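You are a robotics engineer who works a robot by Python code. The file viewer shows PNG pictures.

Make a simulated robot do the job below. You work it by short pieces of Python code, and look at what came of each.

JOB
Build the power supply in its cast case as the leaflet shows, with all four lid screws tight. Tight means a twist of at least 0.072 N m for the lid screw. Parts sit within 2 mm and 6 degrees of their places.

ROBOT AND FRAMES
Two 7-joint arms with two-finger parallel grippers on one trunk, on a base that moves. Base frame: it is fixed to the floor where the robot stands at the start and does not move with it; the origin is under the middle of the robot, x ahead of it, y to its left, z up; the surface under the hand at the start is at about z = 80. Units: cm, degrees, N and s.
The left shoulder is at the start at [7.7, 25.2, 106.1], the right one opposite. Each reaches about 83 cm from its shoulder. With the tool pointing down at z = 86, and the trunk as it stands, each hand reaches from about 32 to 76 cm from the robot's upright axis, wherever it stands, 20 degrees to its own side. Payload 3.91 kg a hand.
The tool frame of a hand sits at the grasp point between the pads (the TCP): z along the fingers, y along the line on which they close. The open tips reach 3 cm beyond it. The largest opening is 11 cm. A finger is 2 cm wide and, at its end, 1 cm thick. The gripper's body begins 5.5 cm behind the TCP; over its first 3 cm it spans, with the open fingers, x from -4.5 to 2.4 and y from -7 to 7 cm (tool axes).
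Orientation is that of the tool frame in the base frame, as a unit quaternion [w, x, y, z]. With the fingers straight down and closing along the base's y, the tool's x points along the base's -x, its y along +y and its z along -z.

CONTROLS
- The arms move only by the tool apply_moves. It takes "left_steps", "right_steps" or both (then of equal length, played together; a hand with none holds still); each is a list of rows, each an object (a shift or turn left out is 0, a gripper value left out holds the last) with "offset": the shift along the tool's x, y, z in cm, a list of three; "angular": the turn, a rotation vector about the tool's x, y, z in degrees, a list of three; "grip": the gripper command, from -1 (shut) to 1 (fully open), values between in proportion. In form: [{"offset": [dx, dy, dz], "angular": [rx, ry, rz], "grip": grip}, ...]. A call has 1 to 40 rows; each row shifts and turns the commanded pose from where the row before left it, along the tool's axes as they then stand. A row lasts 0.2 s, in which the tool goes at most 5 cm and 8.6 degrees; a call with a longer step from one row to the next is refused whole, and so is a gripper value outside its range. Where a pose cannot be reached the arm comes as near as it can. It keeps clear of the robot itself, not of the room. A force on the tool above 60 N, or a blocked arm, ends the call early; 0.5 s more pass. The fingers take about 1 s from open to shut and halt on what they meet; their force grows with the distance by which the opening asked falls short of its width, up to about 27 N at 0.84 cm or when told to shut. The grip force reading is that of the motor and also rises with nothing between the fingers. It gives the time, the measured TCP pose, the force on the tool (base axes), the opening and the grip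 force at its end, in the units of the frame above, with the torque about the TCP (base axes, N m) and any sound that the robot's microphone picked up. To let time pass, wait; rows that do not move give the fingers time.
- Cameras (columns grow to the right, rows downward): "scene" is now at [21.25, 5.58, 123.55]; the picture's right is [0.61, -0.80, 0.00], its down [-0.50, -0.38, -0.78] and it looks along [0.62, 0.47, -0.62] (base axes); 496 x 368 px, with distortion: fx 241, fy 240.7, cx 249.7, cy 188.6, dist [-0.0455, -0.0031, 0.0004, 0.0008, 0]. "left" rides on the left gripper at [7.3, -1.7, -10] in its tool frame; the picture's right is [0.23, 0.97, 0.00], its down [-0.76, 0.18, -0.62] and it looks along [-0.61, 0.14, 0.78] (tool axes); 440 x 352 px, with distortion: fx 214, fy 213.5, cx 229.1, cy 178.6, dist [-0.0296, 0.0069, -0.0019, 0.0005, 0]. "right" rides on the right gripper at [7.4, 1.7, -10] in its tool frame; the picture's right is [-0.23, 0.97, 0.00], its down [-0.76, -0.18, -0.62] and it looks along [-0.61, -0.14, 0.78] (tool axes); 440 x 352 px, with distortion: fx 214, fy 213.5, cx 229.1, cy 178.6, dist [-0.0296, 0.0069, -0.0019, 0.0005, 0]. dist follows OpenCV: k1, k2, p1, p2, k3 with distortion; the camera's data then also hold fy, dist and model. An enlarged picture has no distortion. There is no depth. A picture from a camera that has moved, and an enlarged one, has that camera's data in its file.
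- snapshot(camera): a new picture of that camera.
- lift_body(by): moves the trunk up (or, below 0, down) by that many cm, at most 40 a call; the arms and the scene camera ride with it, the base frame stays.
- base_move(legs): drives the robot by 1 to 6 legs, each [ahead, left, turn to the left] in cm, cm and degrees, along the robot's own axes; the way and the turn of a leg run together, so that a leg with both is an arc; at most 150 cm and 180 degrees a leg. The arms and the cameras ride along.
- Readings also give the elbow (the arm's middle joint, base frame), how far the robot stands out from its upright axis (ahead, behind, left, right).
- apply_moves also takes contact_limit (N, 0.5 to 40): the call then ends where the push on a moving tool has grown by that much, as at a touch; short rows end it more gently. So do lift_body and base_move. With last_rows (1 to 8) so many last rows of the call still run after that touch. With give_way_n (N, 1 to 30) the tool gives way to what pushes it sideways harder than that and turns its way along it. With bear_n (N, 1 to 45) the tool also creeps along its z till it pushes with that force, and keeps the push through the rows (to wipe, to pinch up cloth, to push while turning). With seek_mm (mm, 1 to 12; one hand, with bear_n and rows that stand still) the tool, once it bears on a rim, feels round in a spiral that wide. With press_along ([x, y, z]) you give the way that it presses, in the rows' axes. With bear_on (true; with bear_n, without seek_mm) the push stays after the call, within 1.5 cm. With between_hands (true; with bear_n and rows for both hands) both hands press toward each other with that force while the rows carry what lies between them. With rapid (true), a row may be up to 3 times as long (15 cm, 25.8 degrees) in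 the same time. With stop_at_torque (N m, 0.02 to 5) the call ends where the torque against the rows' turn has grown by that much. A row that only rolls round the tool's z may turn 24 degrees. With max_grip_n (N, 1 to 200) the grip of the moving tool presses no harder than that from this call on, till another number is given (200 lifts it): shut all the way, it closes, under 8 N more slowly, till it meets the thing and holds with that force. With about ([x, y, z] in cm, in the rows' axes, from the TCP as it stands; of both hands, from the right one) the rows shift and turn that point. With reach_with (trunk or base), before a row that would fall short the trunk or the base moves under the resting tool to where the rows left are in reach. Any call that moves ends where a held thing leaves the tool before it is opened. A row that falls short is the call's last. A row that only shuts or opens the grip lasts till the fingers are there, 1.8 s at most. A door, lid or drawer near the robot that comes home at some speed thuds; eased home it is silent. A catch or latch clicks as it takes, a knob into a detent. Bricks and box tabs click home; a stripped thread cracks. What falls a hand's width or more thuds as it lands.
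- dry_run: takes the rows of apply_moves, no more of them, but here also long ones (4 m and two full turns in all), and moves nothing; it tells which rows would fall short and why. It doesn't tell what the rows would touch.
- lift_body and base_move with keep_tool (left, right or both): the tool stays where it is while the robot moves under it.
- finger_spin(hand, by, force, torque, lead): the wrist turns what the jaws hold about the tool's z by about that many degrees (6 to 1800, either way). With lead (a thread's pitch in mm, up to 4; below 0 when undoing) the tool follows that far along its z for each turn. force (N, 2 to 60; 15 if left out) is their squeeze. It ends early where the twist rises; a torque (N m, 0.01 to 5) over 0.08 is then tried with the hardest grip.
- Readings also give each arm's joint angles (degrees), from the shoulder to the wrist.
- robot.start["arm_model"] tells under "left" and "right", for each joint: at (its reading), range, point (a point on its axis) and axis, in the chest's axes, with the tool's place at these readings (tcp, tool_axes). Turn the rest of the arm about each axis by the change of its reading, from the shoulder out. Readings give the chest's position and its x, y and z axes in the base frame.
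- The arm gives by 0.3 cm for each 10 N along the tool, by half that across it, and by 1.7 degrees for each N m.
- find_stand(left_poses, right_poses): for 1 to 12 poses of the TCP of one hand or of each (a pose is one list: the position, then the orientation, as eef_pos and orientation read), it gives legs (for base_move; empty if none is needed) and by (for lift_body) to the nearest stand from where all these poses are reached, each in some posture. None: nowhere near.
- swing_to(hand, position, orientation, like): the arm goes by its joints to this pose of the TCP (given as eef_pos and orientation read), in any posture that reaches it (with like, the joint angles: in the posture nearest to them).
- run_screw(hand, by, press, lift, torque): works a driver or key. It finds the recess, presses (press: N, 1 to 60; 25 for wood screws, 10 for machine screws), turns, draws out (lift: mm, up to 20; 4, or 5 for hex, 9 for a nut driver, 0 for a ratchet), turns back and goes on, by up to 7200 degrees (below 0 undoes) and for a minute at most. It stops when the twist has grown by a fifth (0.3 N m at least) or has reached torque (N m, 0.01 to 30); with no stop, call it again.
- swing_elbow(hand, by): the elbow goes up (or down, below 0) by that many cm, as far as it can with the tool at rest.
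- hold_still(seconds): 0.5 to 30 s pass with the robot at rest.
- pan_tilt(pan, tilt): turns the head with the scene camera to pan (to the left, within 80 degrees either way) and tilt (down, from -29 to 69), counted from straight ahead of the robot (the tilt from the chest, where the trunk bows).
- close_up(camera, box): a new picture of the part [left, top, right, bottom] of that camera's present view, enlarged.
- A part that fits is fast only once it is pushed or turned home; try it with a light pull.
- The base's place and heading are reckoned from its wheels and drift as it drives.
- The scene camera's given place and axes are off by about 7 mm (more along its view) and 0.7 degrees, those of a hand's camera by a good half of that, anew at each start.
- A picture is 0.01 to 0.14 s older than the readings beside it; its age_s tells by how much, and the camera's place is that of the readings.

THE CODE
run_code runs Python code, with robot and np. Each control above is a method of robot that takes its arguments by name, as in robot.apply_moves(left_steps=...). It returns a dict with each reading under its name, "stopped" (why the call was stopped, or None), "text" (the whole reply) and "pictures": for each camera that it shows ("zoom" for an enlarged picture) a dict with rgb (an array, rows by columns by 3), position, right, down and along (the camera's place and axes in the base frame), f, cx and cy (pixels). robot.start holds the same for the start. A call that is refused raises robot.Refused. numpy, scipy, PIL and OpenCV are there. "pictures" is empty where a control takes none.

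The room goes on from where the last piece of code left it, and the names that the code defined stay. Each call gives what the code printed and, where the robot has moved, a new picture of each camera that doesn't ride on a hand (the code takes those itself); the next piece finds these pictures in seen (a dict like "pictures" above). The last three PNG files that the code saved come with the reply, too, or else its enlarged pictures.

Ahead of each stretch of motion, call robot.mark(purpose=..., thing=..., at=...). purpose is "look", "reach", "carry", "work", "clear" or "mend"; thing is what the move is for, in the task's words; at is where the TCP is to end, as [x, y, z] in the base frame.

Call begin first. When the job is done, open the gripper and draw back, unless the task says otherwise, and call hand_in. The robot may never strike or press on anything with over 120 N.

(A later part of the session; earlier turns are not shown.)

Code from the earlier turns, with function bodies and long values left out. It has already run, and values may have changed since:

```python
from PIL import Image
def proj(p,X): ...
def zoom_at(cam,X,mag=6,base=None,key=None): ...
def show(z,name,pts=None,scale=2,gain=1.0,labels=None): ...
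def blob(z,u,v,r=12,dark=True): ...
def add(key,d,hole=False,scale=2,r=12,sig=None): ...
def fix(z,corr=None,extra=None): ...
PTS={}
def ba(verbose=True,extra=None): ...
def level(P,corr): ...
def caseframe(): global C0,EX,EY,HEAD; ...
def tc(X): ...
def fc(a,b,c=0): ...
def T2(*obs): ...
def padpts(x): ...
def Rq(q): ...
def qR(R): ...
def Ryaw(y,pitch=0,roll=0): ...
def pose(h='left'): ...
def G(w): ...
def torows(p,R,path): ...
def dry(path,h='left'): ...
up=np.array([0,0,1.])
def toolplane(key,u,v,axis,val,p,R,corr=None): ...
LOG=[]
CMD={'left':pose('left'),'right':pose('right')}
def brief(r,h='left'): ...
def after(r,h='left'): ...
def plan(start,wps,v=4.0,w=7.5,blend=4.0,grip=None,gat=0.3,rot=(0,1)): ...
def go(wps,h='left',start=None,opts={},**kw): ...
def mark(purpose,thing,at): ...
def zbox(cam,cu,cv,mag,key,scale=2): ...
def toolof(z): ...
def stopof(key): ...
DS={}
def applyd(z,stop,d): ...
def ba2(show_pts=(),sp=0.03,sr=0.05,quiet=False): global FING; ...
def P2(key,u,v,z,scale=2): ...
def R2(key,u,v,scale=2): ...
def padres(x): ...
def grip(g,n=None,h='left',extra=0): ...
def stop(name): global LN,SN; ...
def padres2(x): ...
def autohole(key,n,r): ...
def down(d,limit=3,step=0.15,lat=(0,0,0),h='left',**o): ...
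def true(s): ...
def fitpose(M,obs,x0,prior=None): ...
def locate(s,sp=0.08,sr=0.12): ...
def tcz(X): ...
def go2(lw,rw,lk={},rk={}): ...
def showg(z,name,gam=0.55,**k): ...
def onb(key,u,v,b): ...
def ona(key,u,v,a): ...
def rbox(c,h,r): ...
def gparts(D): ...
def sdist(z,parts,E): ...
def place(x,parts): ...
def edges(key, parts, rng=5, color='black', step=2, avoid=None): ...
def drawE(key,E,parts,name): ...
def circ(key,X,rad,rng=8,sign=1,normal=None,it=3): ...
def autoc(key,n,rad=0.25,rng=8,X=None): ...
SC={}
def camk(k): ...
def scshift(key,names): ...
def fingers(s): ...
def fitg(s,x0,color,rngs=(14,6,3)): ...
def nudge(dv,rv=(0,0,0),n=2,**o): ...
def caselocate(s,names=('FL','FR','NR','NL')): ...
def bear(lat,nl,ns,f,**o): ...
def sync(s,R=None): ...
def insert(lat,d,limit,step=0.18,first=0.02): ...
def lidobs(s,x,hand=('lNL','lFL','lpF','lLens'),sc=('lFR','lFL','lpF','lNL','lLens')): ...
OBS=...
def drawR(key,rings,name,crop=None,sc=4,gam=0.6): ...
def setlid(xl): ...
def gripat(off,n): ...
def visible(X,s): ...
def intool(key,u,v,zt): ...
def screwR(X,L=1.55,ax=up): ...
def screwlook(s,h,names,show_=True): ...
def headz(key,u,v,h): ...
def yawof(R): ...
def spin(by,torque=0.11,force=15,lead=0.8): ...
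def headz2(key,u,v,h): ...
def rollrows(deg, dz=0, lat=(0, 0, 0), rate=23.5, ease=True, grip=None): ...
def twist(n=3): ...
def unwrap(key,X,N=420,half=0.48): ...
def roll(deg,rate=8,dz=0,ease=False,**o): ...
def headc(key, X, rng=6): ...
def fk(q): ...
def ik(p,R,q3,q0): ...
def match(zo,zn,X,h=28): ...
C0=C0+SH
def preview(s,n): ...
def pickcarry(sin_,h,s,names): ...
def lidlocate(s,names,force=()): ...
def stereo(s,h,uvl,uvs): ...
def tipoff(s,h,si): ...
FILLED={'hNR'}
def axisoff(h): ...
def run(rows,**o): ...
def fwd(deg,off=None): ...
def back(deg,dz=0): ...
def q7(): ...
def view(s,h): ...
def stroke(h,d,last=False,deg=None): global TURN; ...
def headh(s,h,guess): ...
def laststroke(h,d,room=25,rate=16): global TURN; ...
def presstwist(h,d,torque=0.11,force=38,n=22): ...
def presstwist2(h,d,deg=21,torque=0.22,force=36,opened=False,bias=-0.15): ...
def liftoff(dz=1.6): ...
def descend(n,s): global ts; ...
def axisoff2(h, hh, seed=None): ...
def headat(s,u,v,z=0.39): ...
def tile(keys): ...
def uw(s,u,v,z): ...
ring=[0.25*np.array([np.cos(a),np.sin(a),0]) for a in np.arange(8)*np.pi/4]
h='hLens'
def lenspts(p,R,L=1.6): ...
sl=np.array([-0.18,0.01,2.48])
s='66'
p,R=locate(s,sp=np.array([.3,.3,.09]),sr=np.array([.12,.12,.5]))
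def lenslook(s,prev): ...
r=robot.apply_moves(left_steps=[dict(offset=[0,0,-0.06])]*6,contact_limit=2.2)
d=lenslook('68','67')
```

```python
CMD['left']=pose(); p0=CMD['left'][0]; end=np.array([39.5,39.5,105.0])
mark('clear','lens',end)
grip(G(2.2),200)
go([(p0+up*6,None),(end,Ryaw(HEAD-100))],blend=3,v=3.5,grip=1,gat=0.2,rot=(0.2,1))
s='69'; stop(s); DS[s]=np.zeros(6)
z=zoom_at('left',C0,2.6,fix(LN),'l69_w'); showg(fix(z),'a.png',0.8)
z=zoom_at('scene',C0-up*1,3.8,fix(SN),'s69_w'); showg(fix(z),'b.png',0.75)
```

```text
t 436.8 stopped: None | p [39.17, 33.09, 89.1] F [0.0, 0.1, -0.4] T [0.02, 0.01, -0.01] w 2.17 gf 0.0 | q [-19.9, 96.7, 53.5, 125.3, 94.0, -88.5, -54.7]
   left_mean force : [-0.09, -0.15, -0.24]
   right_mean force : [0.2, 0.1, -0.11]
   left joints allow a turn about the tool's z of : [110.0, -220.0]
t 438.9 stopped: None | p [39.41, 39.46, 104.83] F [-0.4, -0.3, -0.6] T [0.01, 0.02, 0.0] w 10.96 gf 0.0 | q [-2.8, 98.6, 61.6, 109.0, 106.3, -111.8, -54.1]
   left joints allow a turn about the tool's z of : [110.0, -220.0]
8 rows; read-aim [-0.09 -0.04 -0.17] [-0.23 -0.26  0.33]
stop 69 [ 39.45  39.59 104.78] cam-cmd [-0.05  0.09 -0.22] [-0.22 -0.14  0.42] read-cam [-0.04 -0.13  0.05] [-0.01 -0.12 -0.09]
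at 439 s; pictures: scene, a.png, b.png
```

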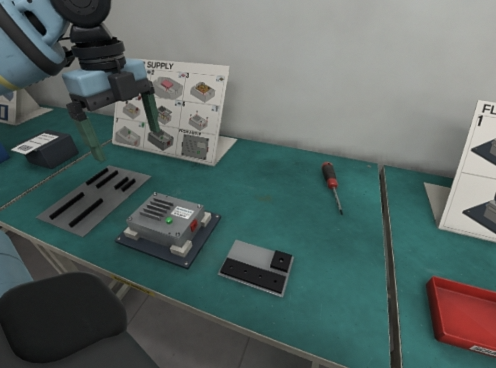

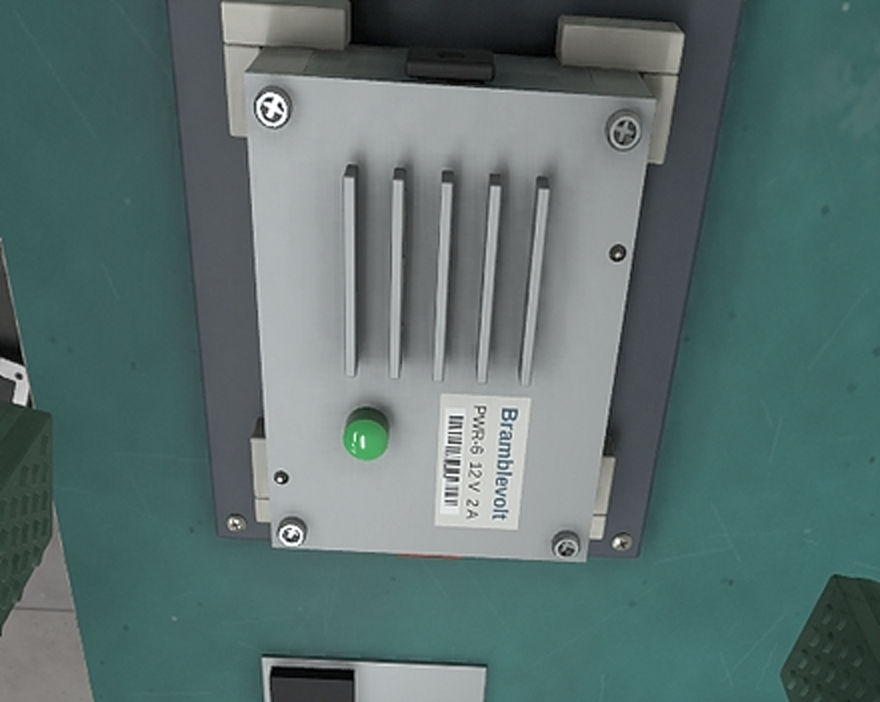

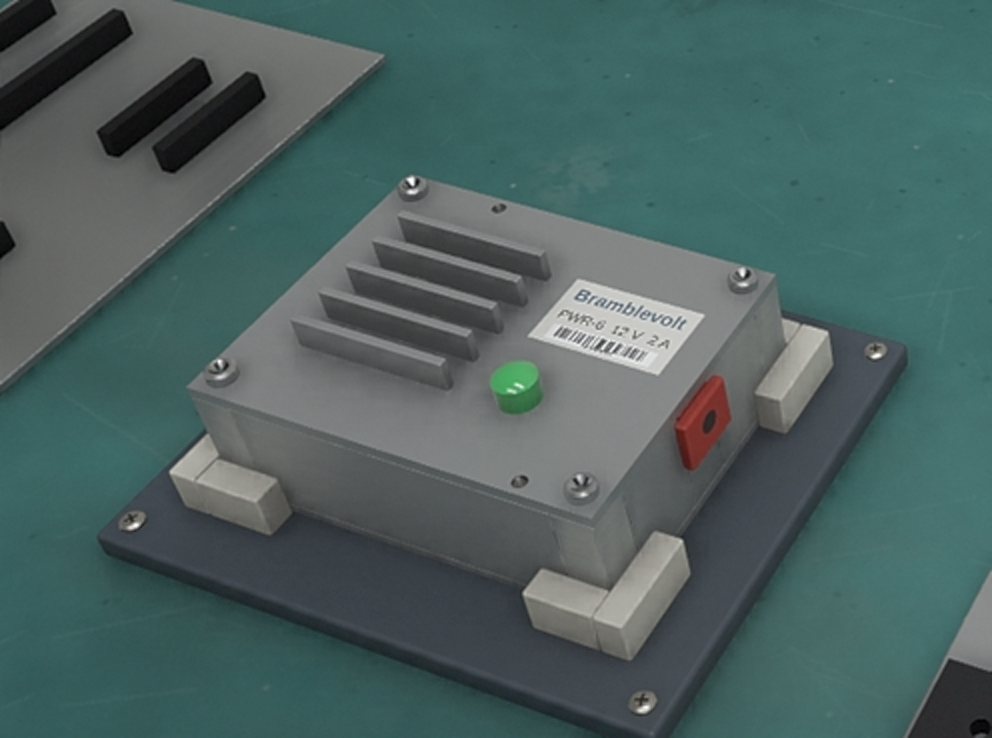

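```python
print([(r['t'],r['heard']) for r in LOG if r.get('heard')])
print([(r['t'],r['stopped'][:70]) for r in LOG if r['stopped'] and 'as was asked' not in r['stopped'] and 'amount asked' not in r['stopped']])
ims=[]
for n_ in ['hNL','hFL','hFR','hNR']:
    z=zoom_at('scene',PTS[n_]+[0,0.2,0.1],14,fix(SN)); ims.append((255*(z['rgb']/255.)**0.7).astype(np.uint8))
Image.fromarray(np.vstack([np.hstack(ims[:2]),np.hstack(ims[2:])])).save('a.png')
Image.fromarray(np.hstack([robot.start['pictures']['scene']['rgb'],SN['rgb']])).save('b.png')
```

```text
[(433.8, 'snap')]
[]
at 439 s; pictures: a.png, b.png
```

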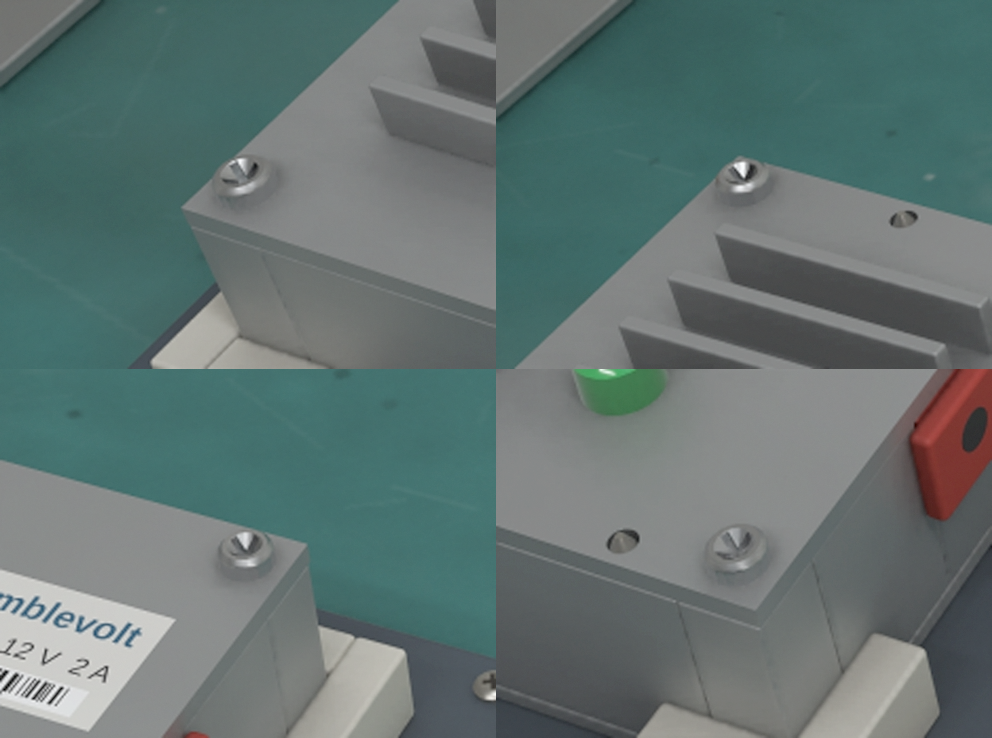

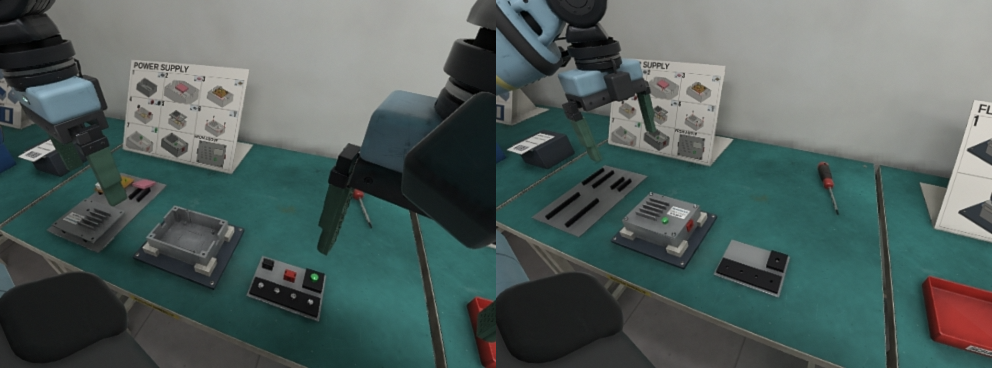

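Request:
hand_in()

```text
Handed in.
```

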